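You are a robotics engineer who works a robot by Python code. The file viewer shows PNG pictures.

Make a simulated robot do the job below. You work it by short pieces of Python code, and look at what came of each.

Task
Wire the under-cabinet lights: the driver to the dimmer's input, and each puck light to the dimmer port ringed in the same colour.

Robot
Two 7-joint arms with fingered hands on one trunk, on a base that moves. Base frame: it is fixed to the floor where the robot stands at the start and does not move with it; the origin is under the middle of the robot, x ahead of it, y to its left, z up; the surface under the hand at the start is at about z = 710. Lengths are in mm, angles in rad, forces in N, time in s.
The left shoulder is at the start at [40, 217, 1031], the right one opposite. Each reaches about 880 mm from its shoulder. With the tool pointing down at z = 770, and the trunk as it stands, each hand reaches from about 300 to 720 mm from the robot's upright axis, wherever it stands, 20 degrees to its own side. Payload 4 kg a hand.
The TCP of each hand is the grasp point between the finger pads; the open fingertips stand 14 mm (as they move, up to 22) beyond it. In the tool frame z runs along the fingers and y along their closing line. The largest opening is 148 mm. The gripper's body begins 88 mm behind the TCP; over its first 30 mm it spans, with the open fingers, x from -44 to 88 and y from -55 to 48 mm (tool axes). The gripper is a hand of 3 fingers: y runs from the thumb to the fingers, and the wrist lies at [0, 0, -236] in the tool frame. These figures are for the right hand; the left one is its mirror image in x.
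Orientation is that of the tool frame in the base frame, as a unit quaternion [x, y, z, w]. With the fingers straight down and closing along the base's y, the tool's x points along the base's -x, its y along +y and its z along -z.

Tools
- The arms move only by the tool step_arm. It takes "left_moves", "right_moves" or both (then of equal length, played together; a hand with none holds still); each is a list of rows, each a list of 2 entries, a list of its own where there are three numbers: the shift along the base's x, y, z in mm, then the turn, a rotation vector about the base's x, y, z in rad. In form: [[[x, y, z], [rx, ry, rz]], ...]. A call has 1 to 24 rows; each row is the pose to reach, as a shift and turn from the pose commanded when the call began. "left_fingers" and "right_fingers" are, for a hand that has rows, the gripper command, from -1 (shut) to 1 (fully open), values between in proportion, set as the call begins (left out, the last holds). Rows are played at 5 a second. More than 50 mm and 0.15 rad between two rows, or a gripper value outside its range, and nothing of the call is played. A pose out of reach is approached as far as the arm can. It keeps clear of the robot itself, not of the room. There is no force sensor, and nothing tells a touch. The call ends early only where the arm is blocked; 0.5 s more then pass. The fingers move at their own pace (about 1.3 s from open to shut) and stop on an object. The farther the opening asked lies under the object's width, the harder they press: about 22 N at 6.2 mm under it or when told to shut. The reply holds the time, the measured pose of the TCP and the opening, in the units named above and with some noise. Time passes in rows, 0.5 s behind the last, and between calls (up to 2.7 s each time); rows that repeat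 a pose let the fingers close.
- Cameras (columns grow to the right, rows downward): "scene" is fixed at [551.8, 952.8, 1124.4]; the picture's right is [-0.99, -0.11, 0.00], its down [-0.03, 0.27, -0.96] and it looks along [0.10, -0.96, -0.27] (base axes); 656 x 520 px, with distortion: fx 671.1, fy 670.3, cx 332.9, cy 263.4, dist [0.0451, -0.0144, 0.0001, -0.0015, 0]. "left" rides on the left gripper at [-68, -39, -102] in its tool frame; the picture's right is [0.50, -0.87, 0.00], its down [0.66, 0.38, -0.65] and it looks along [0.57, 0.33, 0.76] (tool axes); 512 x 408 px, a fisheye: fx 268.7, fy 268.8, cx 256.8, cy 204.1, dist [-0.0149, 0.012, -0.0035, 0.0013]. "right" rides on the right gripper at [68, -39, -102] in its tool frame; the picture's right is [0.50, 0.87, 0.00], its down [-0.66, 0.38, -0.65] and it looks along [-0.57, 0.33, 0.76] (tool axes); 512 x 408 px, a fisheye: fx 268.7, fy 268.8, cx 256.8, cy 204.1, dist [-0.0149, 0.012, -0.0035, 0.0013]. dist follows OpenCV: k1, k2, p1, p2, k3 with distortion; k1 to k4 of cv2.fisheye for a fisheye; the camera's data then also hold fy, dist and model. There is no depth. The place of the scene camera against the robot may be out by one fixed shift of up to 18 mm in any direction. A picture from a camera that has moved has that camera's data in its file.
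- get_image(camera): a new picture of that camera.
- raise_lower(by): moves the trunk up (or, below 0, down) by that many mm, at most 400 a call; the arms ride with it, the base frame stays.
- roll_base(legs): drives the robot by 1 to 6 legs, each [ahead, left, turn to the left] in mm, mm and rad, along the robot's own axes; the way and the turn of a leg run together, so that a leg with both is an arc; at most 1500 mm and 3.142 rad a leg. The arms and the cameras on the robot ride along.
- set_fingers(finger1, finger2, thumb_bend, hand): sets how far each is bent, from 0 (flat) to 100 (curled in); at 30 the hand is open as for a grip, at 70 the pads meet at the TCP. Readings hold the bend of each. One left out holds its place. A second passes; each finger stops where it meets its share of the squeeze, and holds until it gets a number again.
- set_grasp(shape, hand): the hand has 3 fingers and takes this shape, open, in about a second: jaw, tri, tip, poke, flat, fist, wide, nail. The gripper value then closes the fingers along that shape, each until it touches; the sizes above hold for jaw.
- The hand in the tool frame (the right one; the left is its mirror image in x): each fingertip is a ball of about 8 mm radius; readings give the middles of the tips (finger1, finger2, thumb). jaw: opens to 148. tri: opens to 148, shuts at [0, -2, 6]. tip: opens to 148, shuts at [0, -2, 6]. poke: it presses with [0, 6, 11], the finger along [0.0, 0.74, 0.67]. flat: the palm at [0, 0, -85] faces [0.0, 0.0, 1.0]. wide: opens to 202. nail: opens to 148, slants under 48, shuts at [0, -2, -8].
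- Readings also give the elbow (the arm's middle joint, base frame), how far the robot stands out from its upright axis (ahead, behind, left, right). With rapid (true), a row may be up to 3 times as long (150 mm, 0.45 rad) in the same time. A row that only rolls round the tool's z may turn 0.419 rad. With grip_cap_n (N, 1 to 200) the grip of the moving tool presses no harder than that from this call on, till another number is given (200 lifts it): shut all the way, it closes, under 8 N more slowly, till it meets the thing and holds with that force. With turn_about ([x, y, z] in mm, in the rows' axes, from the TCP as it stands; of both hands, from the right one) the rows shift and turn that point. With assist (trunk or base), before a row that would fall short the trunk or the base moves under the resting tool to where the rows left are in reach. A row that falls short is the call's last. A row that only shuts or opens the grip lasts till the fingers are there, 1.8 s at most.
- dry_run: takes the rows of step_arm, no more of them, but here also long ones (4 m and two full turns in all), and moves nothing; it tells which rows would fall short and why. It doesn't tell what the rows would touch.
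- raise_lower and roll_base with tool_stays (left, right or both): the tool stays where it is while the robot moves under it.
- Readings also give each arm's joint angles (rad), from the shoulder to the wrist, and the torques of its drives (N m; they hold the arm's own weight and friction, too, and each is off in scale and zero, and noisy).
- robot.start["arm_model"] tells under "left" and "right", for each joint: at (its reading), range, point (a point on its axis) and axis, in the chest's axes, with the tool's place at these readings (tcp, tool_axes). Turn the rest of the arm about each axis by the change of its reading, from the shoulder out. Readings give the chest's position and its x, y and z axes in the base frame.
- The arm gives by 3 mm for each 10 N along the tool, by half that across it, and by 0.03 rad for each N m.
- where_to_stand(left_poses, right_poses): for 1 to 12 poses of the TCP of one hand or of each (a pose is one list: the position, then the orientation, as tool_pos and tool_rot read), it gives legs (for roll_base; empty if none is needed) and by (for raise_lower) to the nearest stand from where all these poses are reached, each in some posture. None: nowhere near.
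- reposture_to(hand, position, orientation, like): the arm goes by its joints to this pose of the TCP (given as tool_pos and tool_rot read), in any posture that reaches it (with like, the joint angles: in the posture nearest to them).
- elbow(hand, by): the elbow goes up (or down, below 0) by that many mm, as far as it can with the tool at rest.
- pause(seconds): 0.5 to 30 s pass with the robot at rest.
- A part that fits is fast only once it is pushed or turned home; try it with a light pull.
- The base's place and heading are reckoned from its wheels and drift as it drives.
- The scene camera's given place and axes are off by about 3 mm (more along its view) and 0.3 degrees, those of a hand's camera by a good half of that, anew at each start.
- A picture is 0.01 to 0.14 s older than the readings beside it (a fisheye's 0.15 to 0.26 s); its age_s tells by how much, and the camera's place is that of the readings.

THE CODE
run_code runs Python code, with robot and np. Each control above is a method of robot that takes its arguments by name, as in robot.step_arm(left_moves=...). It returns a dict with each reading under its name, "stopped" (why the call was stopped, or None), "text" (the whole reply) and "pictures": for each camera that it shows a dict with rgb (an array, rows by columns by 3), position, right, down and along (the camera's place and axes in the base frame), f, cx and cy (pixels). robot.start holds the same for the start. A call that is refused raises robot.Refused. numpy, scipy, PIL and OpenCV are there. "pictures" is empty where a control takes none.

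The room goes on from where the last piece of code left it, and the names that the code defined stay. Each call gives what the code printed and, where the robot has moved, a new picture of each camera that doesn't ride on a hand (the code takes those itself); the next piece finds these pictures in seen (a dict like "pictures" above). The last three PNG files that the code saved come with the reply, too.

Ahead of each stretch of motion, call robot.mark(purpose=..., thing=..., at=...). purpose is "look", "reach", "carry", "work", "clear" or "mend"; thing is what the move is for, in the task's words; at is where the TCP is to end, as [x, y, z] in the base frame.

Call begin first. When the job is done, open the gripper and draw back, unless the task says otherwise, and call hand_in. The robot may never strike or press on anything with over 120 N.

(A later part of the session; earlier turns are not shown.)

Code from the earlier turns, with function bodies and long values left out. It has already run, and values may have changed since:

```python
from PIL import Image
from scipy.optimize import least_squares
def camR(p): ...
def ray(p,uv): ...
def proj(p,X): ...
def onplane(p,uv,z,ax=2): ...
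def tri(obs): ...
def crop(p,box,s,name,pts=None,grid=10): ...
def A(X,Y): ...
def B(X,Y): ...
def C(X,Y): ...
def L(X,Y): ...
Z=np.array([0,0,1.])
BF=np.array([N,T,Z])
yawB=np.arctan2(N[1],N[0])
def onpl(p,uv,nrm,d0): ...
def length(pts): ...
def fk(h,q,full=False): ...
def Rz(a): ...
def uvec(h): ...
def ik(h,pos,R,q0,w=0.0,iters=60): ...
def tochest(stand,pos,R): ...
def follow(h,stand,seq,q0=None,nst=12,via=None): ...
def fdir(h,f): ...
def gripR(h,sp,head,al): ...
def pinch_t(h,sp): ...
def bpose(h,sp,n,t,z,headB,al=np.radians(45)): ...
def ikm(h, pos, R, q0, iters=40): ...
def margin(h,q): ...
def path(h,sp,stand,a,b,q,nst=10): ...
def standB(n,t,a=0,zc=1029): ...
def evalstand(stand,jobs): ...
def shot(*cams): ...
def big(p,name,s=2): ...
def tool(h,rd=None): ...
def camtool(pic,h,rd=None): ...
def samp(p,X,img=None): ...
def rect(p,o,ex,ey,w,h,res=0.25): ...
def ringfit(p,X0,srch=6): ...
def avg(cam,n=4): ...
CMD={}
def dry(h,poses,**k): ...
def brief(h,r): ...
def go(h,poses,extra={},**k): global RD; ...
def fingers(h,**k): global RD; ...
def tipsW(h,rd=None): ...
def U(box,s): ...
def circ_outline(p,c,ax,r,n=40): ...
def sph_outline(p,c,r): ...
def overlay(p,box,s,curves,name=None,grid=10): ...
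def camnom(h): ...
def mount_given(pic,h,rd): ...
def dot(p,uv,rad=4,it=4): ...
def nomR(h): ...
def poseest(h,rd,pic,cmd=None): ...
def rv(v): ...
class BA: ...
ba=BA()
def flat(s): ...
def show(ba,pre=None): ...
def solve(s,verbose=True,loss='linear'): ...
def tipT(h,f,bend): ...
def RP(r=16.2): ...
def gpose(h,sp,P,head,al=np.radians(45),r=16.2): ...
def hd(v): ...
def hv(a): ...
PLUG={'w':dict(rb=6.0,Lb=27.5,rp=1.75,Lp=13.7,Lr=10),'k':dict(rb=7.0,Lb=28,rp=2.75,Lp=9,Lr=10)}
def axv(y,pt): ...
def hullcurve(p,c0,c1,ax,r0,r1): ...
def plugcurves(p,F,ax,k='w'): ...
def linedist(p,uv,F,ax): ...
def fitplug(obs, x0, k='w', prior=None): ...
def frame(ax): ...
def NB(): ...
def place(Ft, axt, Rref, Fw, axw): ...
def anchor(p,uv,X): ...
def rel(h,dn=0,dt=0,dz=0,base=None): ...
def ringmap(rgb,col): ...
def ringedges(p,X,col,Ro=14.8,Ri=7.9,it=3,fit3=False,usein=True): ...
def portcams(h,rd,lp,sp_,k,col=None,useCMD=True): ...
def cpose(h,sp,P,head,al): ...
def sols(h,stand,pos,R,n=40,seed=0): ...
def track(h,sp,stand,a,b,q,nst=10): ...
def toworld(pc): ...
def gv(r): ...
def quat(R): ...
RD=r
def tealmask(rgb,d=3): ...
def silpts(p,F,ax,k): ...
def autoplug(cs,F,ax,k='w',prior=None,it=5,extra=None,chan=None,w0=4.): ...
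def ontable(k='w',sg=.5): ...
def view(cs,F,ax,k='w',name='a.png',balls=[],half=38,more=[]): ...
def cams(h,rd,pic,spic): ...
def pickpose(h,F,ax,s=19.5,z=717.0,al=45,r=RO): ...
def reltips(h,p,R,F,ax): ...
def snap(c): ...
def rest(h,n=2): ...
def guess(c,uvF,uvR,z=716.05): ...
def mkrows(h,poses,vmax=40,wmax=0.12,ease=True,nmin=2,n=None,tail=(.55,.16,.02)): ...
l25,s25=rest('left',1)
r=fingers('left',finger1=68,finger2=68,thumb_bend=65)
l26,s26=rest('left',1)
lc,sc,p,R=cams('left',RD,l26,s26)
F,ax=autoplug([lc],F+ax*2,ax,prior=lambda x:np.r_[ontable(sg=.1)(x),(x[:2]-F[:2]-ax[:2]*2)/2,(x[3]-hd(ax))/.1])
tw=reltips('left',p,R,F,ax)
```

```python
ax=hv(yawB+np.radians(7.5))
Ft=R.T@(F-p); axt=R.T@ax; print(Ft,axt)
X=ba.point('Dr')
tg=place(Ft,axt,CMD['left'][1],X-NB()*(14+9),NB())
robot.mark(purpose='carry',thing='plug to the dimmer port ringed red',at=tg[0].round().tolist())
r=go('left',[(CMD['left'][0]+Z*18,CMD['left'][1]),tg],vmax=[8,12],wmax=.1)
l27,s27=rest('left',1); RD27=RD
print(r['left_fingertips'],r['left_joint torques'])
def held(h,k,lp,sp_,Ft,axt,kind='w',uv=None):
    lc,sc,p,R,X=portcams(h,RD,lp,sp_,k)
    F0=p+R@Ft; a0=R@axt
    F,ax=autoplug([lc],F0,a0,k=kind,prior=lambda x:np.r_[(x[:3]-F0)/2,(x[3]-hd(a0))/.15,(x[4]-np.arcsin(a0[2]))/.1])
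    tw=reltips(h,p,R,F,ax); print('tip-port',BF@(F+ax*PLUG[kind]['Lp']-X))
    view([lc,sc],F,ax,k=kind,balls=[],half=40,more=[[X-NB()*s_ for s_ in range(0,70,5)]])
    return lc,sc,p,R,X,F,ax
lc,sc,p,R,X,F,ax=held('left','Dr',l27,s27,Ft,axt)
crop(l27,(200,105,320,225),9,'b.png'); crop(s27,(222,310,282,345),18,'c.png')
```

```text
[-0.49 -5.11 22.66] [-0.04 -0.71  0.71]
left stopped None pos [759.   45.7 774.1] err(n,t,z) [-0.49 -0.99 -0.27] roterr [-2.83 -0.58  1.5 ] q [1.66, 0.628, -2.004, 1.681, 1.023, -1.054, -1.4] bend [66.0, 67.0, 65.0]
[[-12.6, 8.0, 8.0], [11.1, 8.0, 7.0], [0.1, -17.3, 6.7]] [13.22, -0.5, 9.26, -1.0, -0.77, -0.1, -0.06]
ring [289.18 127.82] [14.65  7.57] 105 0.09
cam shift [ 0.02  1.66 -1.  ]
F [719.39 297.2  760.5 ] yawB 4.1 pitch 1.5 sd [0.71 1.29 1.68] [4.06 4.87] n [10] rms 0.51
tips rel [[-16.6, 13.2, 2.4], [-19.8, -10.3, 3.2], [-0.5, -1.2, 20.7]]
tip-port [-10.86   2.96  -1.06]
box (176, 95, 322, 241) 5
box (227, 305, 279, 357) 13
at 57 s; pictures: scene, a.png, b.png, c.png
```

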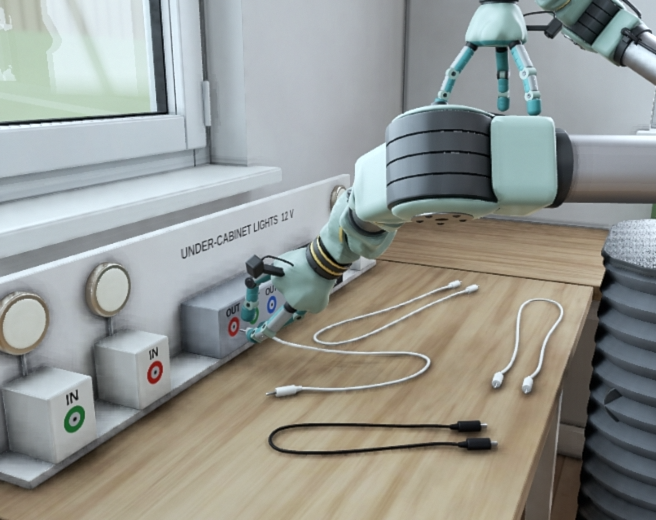

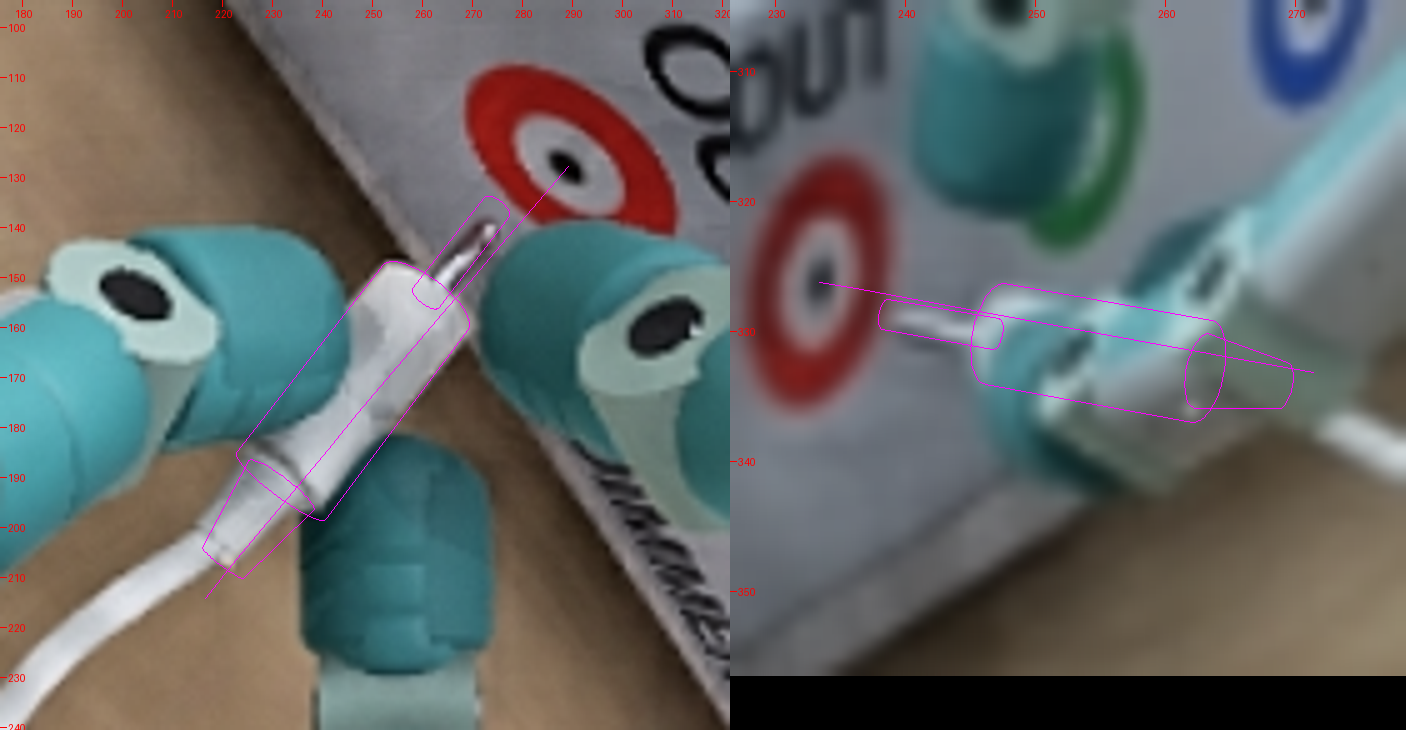

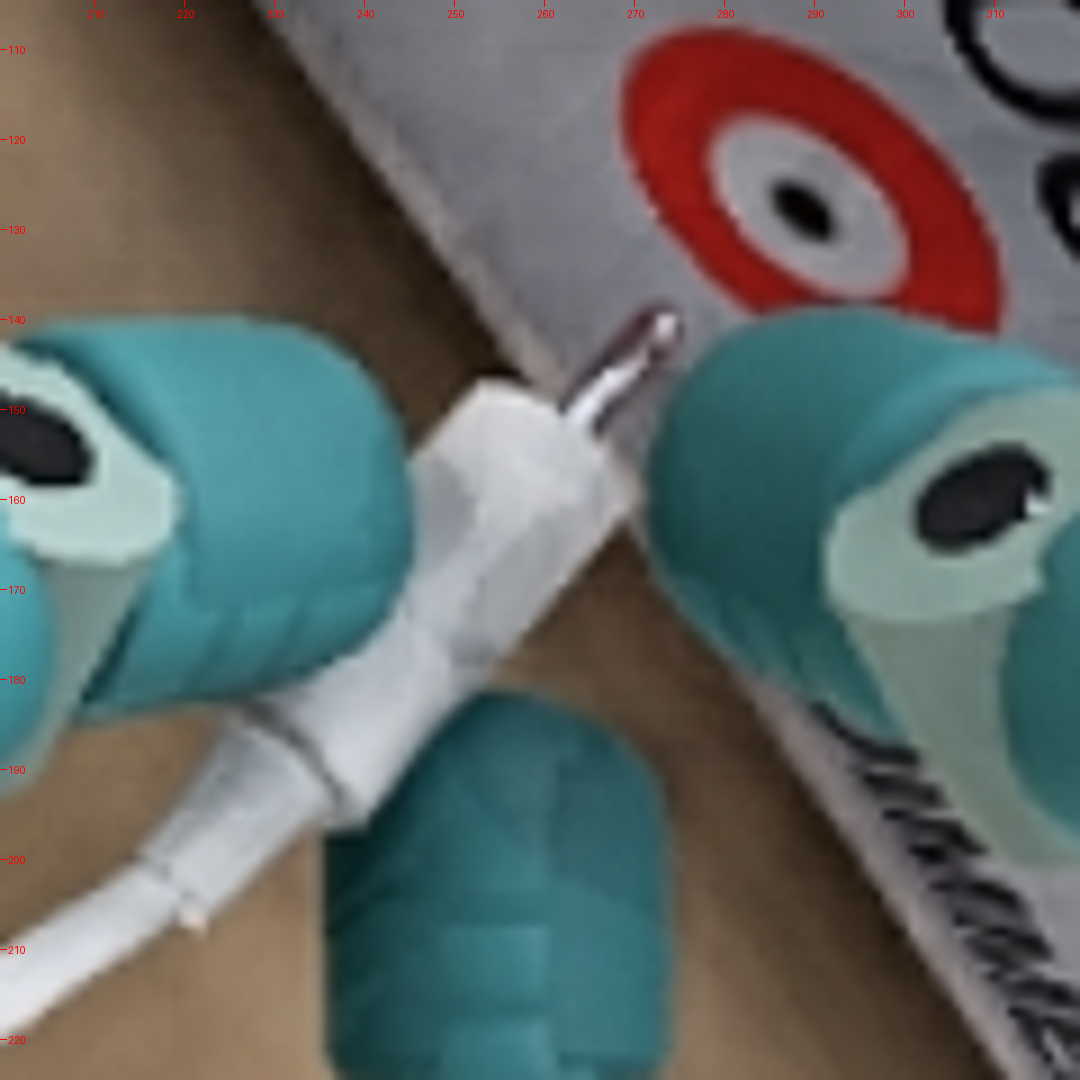

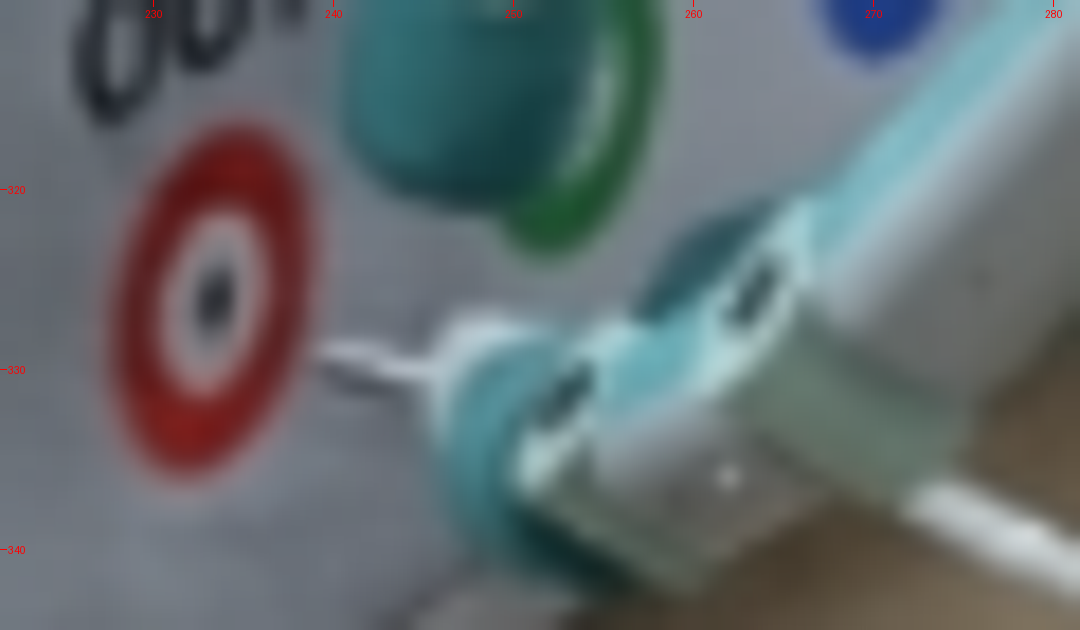

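```python
def fitplug(obs,x0,k='w',prior=None):
    m=PLUG[k]
    def f(x):
        F=x[:3];ax=axv(x[3],x[4]); out=[]
        for p,kind,uv,sg in obs:
            mmpx=np.linalg.norm(F-p['position'])/p['f']
            if kind=='side': out.append([(abs(linedist(p,uv,F,ax))-m['rb'])/mmpx/sg])
            elif kind=='axis': out.append([linedist(p,uv,F,ax)/mmpx/sg])
            else: out.append((proj(p,F+ax*{'tip':m['Lp']-(.3 if k=='w' else 0),'f':0,'r':-m['Lb'],'e':-m['Lb']-m['Lr']}[kind])-uv)/sg)
        if prior: out.append(prior(x))
        return np.concatenate(out)
    o=least_squares(f,x0,x_scale=[1,1,1,.03,.03]); sd=np.sqrt(np.diag(np.linalg.pinv(o.jac.T@o.jac)))
    print('F',BF@o.x[:3],'yawB',round(np.degrees(o.x[3]-yawB),1),'pitch',round(np.degrees(o.x[4]),1),'sd',sd[:3],np.degrees(sd[3:]),'res',o.fun.round(1))
    return o.x[:3],axv(*o.x[3:])
a=U((200,105),9); b=U((222,310),18)
obs=[(lc,'tip',a(674,306),.7),(lc,'axis',a(652,334),.4),(lc,'f',a(561,436),.6),(lc,'r',a(297,767),.6),(lc,'e',a(170,894),.7),(lc,'side',a(420,452),.4),(lc,'side',a(560,590),.4),
 (sc,'axis',b(340,362),.3),(sc,'axis',b(410,375),.3),(sc,'side',b(490,316),.4),(sc,'axis',b(915,490),1.2)]
def centred(h,p,R,sg=1.0):
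    # plug axis passes midway between the two pinching tips (sideways), about 3.5 mm under them
    tw=[p+R@np.array(x) for x in RD[h+'_fingertips']]; m=(tw[0]+tw[1])/2
    def pr(x):
        v=frame(axv(x[3],x[4])).T@(m-x[:3]); return np.array([v[1]/sg,(v[2]-3.5)/2])
    return pr
F,ax=fitplug(obs,np.r_[F,hd(ax),0],prior=centred('left',p,R))
print('tip-port',BF@(F+14*ax-X)); tw=reltips('left',p,R,F,ax)
view([lc,sc],F,ax,half=40,more=[[X-NB()*s_ for s_ in range(0,70,5)]])
```

```text
F [720.37 296.25 759.26] yawB -0.2 pitch -0.9 sd [0.22 0.34 0.4 ] [0.86 1.31] res [ 1.1 -1.1 -0.3 -1.2  1.8 -1.5 -1.2  1.5 -0.2  0.6  0.3  0.1  0.3 -0.1
  1.3  1.  -0.1]
tip-port [-9.84  0.98 -2.89]
tips rel [[-18.6, 12.8, 2.9], [-20.1, -10.8, 3.6], [-2.3, -0.4, 21.9]]
box (178, 94, 322, 238) 5
box (226, 305, 278, 357) 13
at 57 s; pictures: a.png
```

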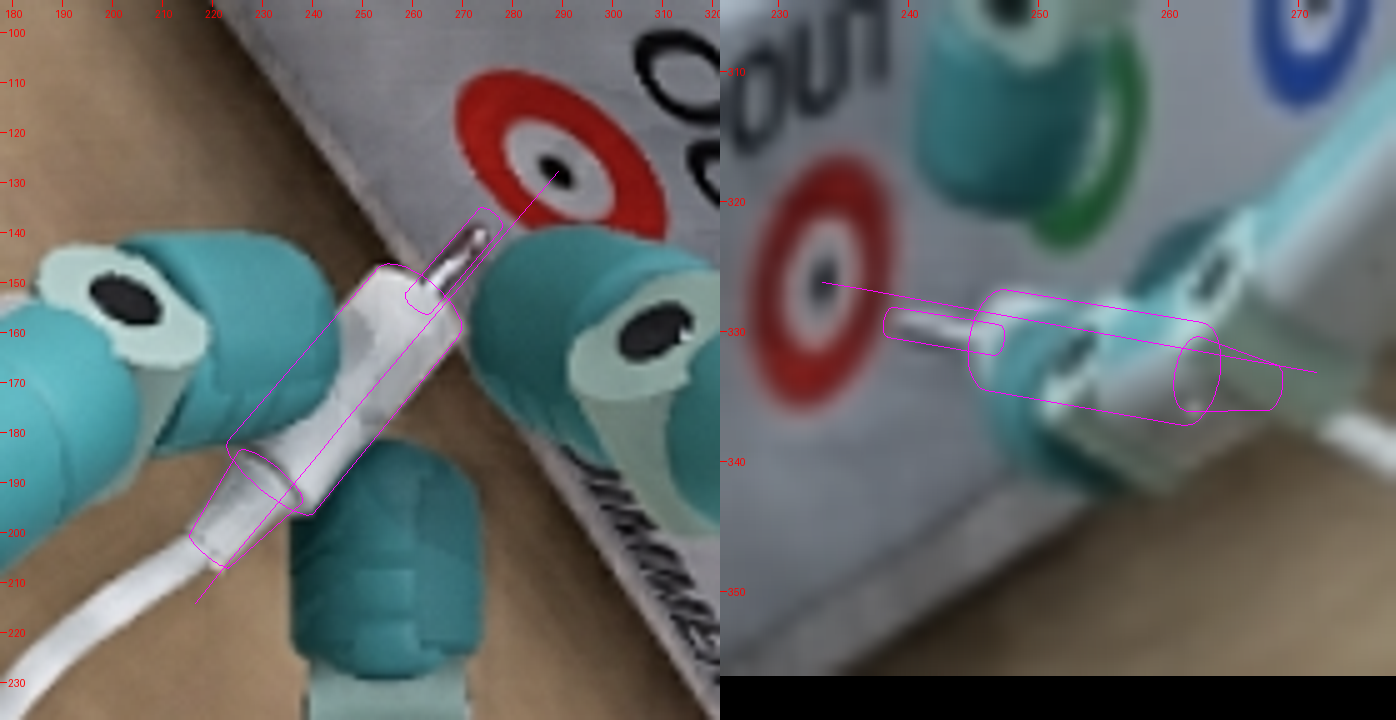

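```python
Ft=R.T@(F-p); axt=R.T@ax
robot.mark(purpose='work',thing='plug into the dimmer port ringed red',at=rel('left',15,-1,2.9)[0].round().tolist())
r=go('left',[rel('left',4,-1,2.9),rel('left',9,-1,2.9)],vmax=6)
l28,s28=rest('left',1); RD28=RD; print(r['left_fingertips'])
lc,sc,p,R,X=portcams('left',RD,l28,s28,'Dr')
def look(lc,sc,X,name='a.png',hl=22,hs=22,back=8):
    ims=[]
    for c,half in((lc,hl),(sc,hs)):
        u=proj(c,X-NB()*back); hp=int(half*c['f']/np.linalg.norm(X-c['position'])); box=(int(u[0])-hp,int(u[1])-hp,int(u[0])+hp,int(u[1])+hp); s_=max(1,int(round(700/(2*hp))))
        ims.append(overlay(c,box,s_,[proj(c,[X-NB()*q for q in range(0,70,5)])])); print('box',box,s_)
    W=Image.new('RGB',(sum(i.width for i in ims),max(i.height for i in ims))); x0=0
    for i in ims: W.paste(i,(x0,0)); x0+=i.width
    W.save(name)
look(lc,sc,X); print(BF@(p+R@(Ft+14*axt)-X))
crop(l28,(200,105,320,225),9,'b.png')
```

```text
left stopped None pos [766.7  43.9 777.4] err(n,t,z) [-1.63  0.83  0.13] roterr [-2.83 -0.58  1.5 ] q [1.665, 0.616, -2.002, 1.646, 1.042, -1.035, -1.429] bend [66.0, 67.0, 65.0]
[[-12.6, 8.0, 8.0], [11.1, 8.0, 7.0], [0.1, -17.3, 6.7]]
ring [276.31 135.35] [14.6   7.56] 88 0.17
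cam shift [-0.23  0.69 -0.56]
box (230, 106, 306, 182) 9
box (223, 313, 251, 341) 25
[-1.65 -0.13  0.56]
at 58 s; pictures: scene, a.png, b.png
```

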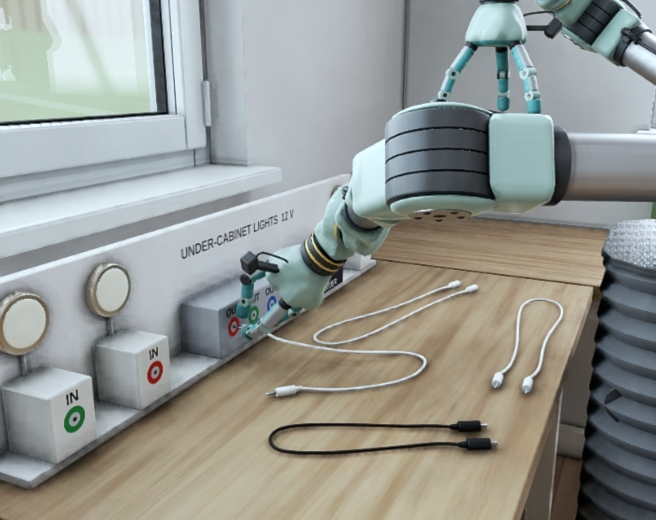

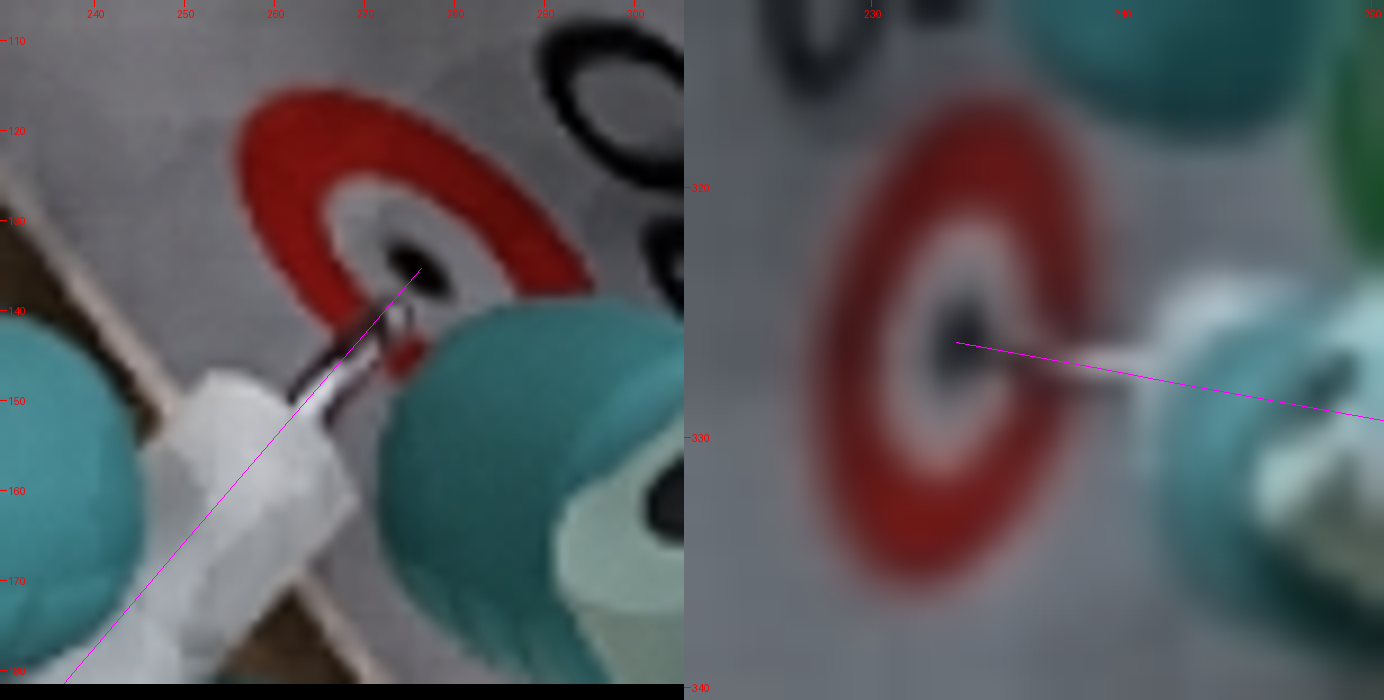

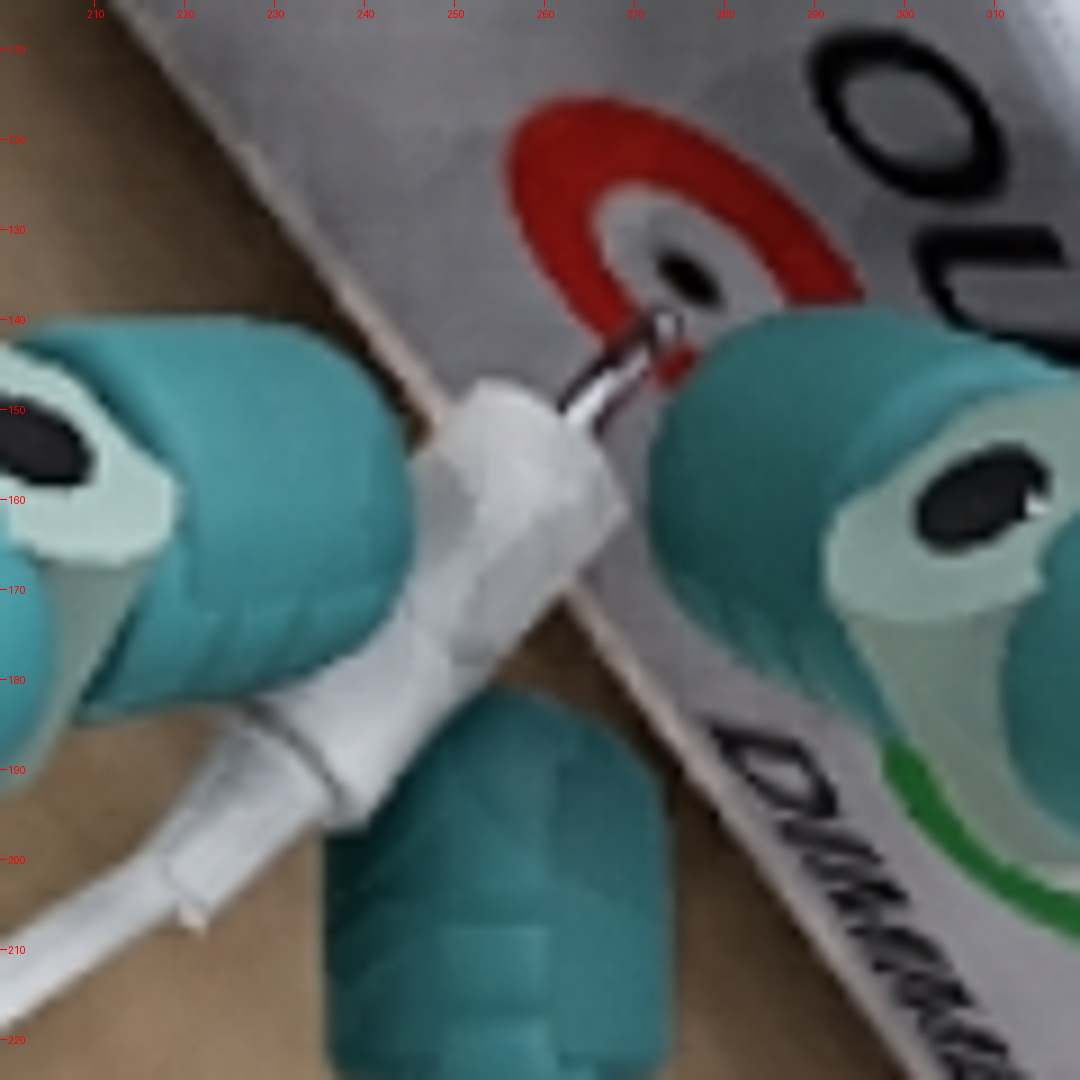

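```python
r=go('left',[rel('left',7.5,.1,-.3)],vmax=4)
l29,s29=rest('left',1); RD29=RD; print(r['left_fingertips'],r['left_joint torques'])
lc,sc,p,R,X=portcams('left',RD,l29,s29,'Dr')
look(lc,sc,X); print(BF@(p+R@(Ft+14*axt)-X))
crop(l29,(200,105,320,225),9,'b.png')
```

```text
left stopped None pos [776.   40.4 776.7] err(n,t,z) [ 0.81  0.49 -0.27] roterr [-2.83 -0.58  1.5 ] q [1.662, 0.6, -2.0, 1.606, 1.052, -1.012, -1.459] bend [66.0, 68.0, 65.0]
[[-9.7, 8.4, 7.4], [9.0, 8.0, 5.7], [0.1, -17.3, 6.7]] [13.21, -0.13, 9.97, -1.01, -0.88, -0.19, 0.06]
ring [267.33 145.5 ] [14.67  7.56] 85 0.18
cam shift [ 0.25  0.58 -0.19]
box (219, 116, 297, 194) 9
box (223, 313, 251, 341) 25
[ 7.39 -0.38  0.21]
at 60 s; pictures: scene, a.png, b.png
```

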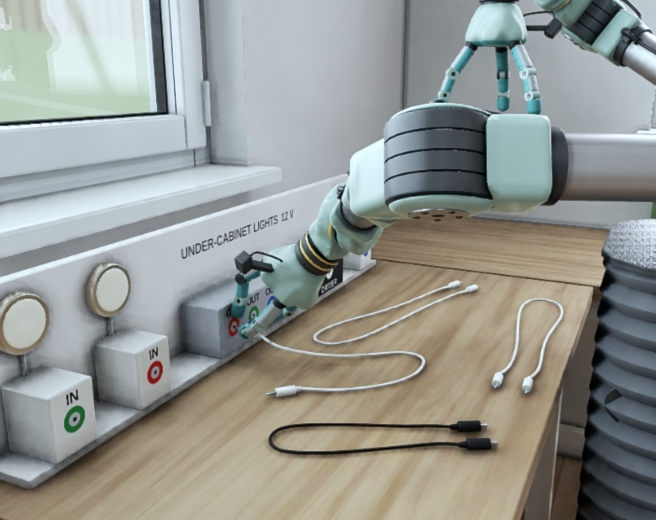

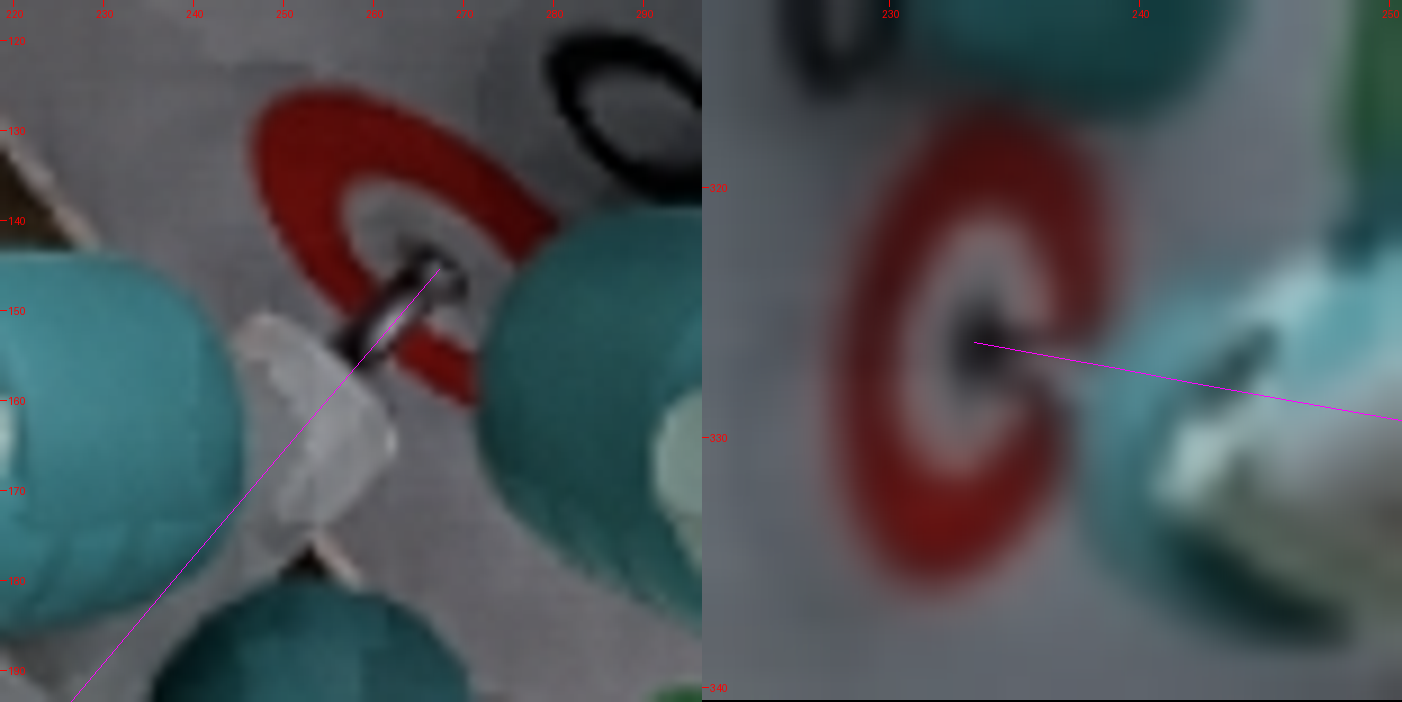

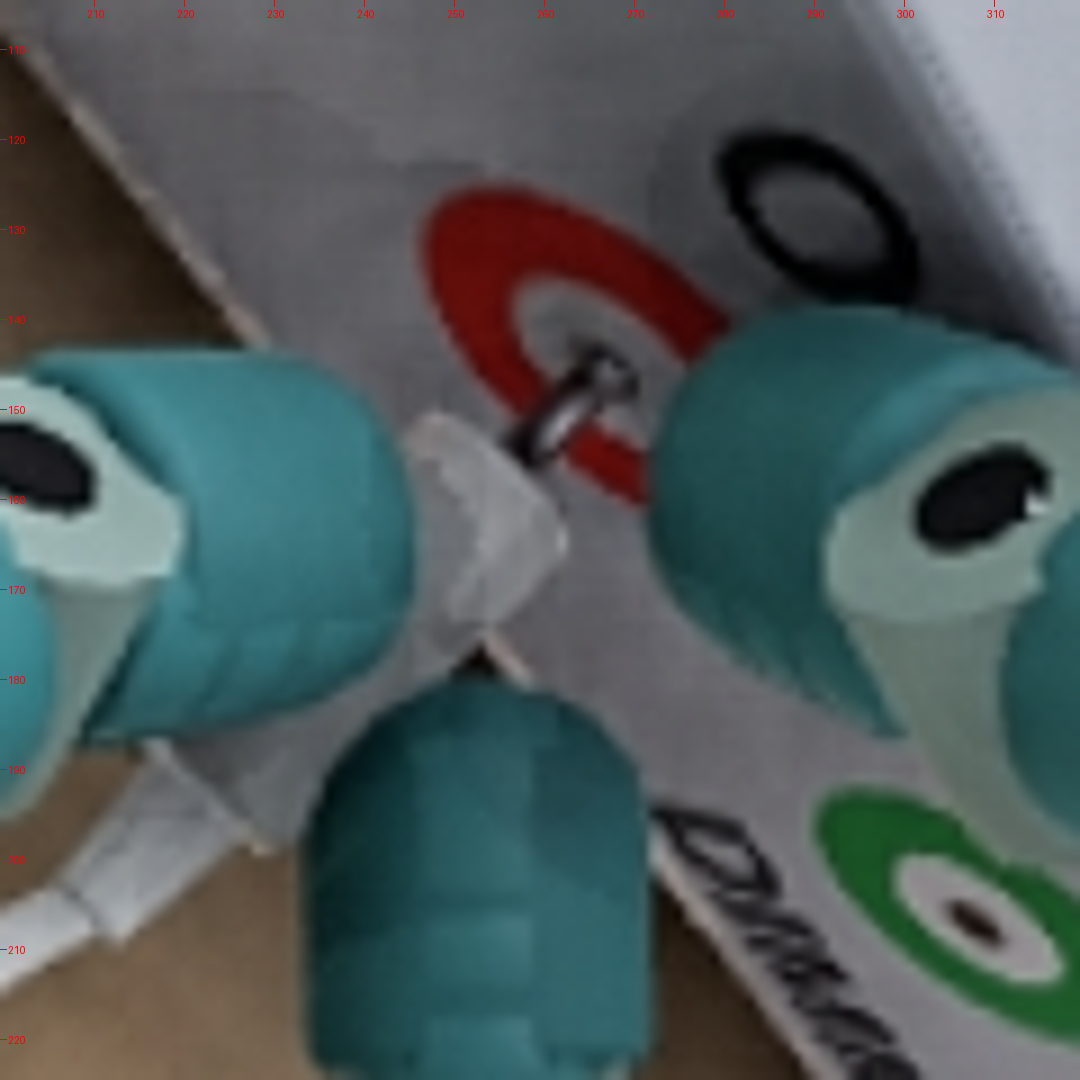

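```python
r=fingers('left',finger1=62,finger2=62)
l30,s30=rest('left',1); RD30=RD
lc,sc,p,R,X=portcams('left',RD,l30,s30,'Dr')
def hanging(lc,X,kind='w',d0=9.5,p0=7):
    a0=axv(hd(NB()),np.radians(p0)); F0=X-a0*d0
    def pr(x):
        ax=axv(x[3],x[4]); v=x[:3]-X; v=v-ax*(v@ax)
        return np.r_[v/.3,(x[4]-np.radians(p0))/.06,(x[3]-hd(NB()))/.15,((X-x[:3])@ax-d0)/3]
    F,ax=autoplug([lc],F0,a0,k=kind,prior=pr,w0=3); print('pin out',(X-F)@ax); return F,ax
F,ax=hanging(lc,X); view([lc,sc],F,ax)
def axial(h,X,d,dz=0,dt=0,al=80,off=0):
    P=X-NB()*d+Z*dz+np.cross(Z,NB())*dt; p_,R_=cpose(h,'thumb',P,hd(NB()),al); return p_+off,R_
dry('left',[axial('left',X,36,2,al=58),axial('left',X,43.5,-2)],wmax=.12)
```

```text
[63.0, 64.0, 65.0] [[-18.5, 10.5, 7.4], [16.8, 9.9, 6.1], [0.1, -17.3, 6.7]] None
ring [267.74 145.17] [14.64  7.6 ] 83 0.18
cam shift [ 0.12  0.47 -0.2 ]
F [733.72 295.04 760.48] yawB 0.9 pitch 7.9 sd [0.15 0.27 0.32] [1.02 1.53] n [23] rms 0.4
pin out 10.592583677839292
box (173, 102, 311, 240) 5
box (220, 305, 270, 355) 14
8 every row is in reach
left fingertips at the last pose, as now bent (base frame): [[764.0, 64.0, 749.0], [752.0, 31.0, 750.0], [762.0, 46.0, 777.0]]
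at 61 s; pictures: scene, a.png
```

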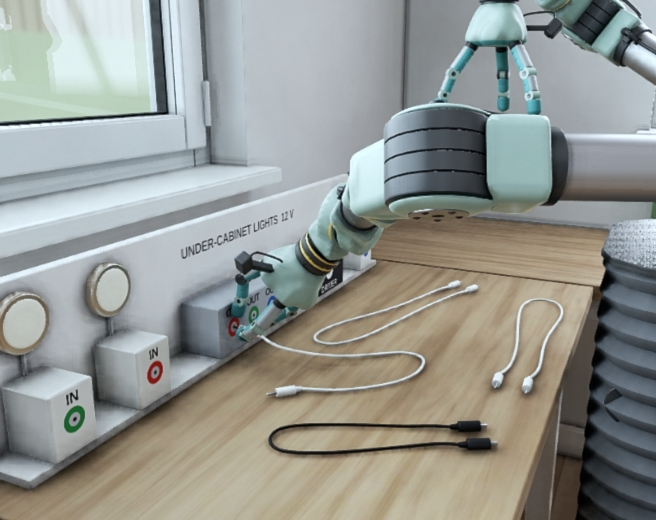

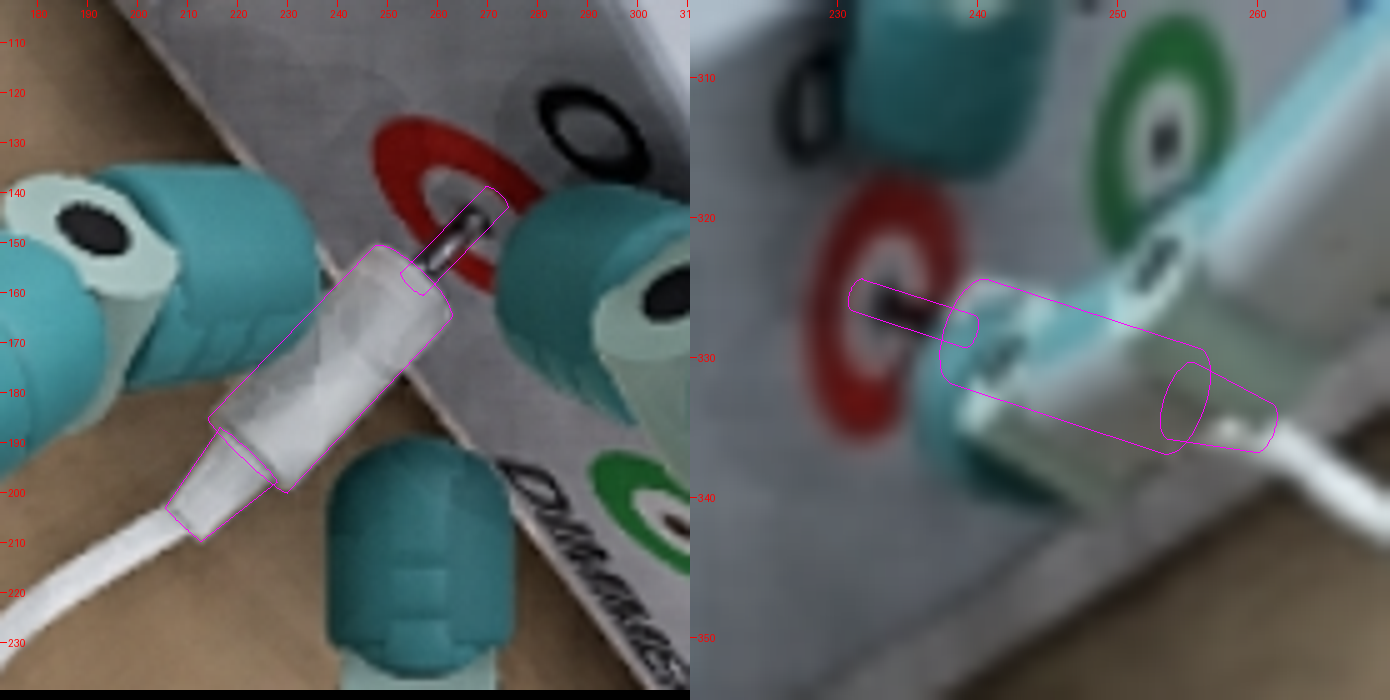

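```python
off=np.zeros(3)
tg=axial('left',X,45,-2.5)
robot.mark(purpose='reach',thing='back of the plug in the dimmer port ringed red',at=tg[0].round().tolist())
r=go('left',[axial('left',X,37,3,al=58),tg],wmax=.12)
l31,s31=rest('left',1); RD31=RD; print(r['left_fingertips'],r['left_joint torques'],r['left_elbow'])
lc,sc,p,R,X=portcams('left',RD,l31,s31,'Dr')
F,ax=hanging(lc,X,d0=10.6,p0=8); tw=reltips('left',p,R,F,ax); view([lc,sc],F,ax,balls=tw); print(BF@(p-CMD['left'][0]))
big(l31,'b.png')
```

```text
left stopped None pos [751.2  49.9 760.9] err(n,t,z) [-0.95  0.63  0.43] roterr [2.54 4.66 3.33] q [1.251, 0.674, -1.873, 1.777, 0.049, -1.408, -0.784] bend [62.0, 62.0, 65.0]
[[-19.6, 11.3, 6.3], [18.7, 11.1, 5.1], [0.1, -17.3, 6.7]] [11.69, 1.63, 9.49, 0.26, -1.3, -0.77, 0.01] [500.9, 374.8, 926.3]
ring [271.76 129.37] [14.63  7.57] 96 0.3
cam shift [ 0.13  0.62 -0.39]
F [734.85 295.01 760.22] yawB 2.7 pitch 10.3 sd [0.67 0.51 0.25] [1.24 1.17] n [19] rms 0.53
pin out 9.51526542224891
tips rel [[-38.5, 22.4, -5.2], [-41.2, -15.8, -4.4], [-29.0, 2.4, 21.6]]
box (201, 86, 325, 210) 6
box (219, 305, 269, 355) 14
[-0.56  0.95 -0.06]
at 63 s; pictures: scene, a.png, b.png
```

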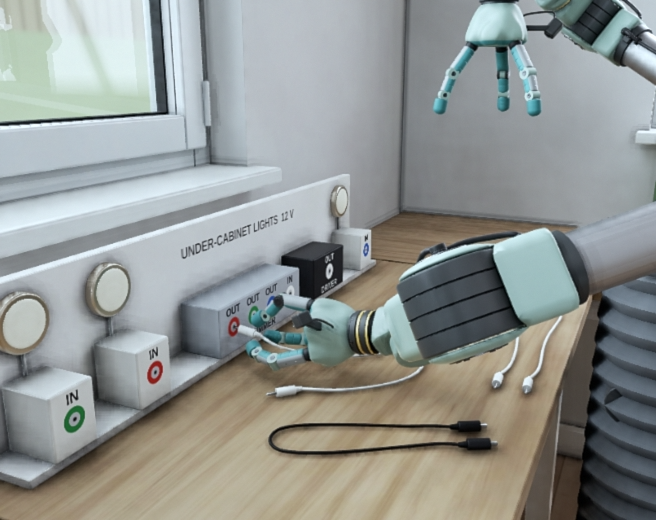

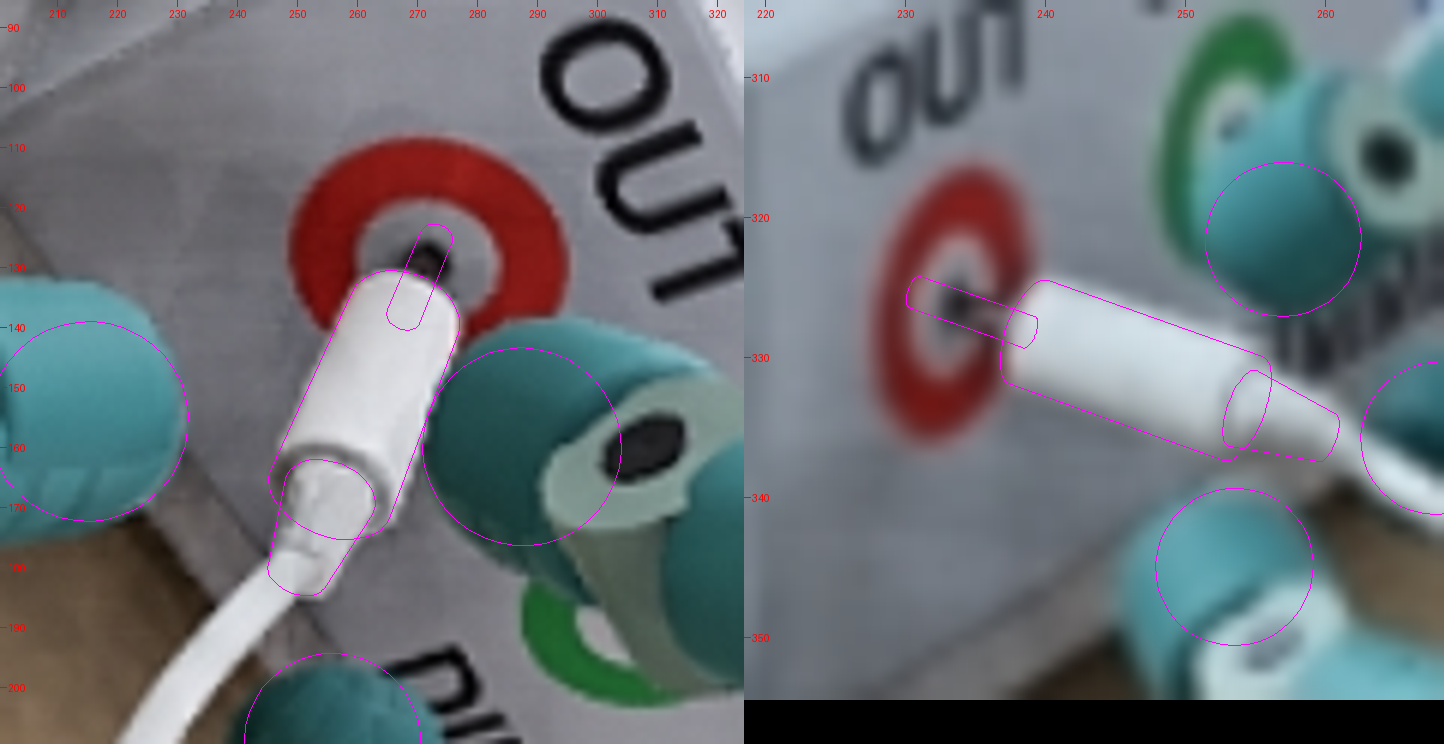

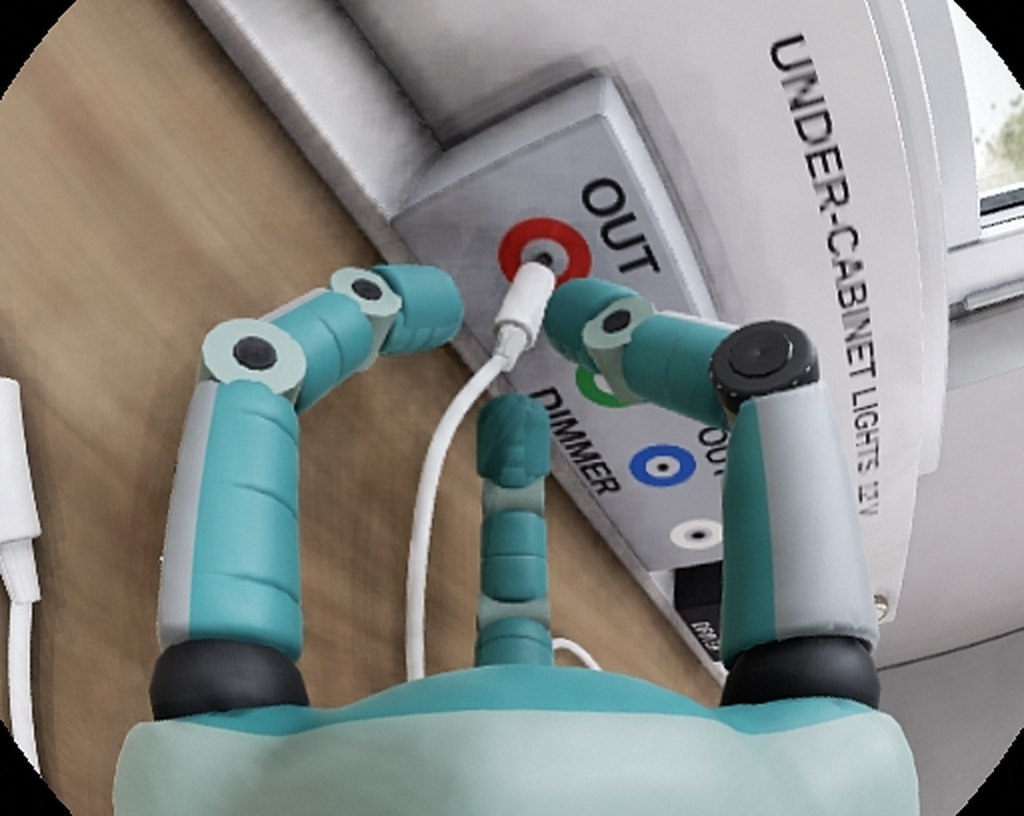

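```python
tg=axial('left',X,43.5,-6.3,-2)
r=go('left',[tg],vmax=5,ease=False,n=1)
r=go('left',[tg],ease=False,n=1,extra=dict(left_fingers=-1,grip_cap_n=14))
l32,s32=rest('left',1); RD32=RD; print(r['t'],r['left_fingertips'],r['left_joint torques'],r['left_gripper_width'])
lc,sc,p,R,X=portcams('left',RD,l32,s32,'Dr')
tw=reltips('left',p,R,F,ax); view([lc,sc],F,ax,balls=tw); print(BF@(p-CMD['left'][0]))
crop(l32,(200,105,320,225),9,'b.png')
```

```text
left stopped None pos [753.5  47.4 756.5] err(n,t,z) [ 0.54  1.02 -0.17] roterr [1.66 3.4  2.58] q [1.246, 0.665, -1.873, 1.761, 0.042, -1.403, -0.78] bend [62.0, 62.0, 65.0]
left stopped None pos [753.2  47.3 756.8] err(n,t,z) [0.29 0.83 0.13] roterr [1.66 3.4  2.58] q [1.244, 0.663, -1.873, 1.761, 0.042, -1.403, -0.78] bend [70.0, 69.0, 70.0]
65.3 [[-8.2, 3.7, 5.9], [8.5, 3.9, 5.0], [0.2, -5.4, 5.2]] [11.36, 1.32, 8.48, 0.32, -0.94, -0.48, 0.08] 0.3
ring [274.64 126.78] [14.6   7.54] 114 0.21
cam shift [0.26 0.55 0.06]
tips rel [[-35.1, 9.0, -1.6], [-36.7, -7.7, -1.4], [-33.0, 0.5, 7.2]]
box (202, 82, 330, 210) 5
box (219, 305, 269, 355) 14
[0.27 1.05 0.36]
at 66 s; pictures: scene, a.png, b.png
```

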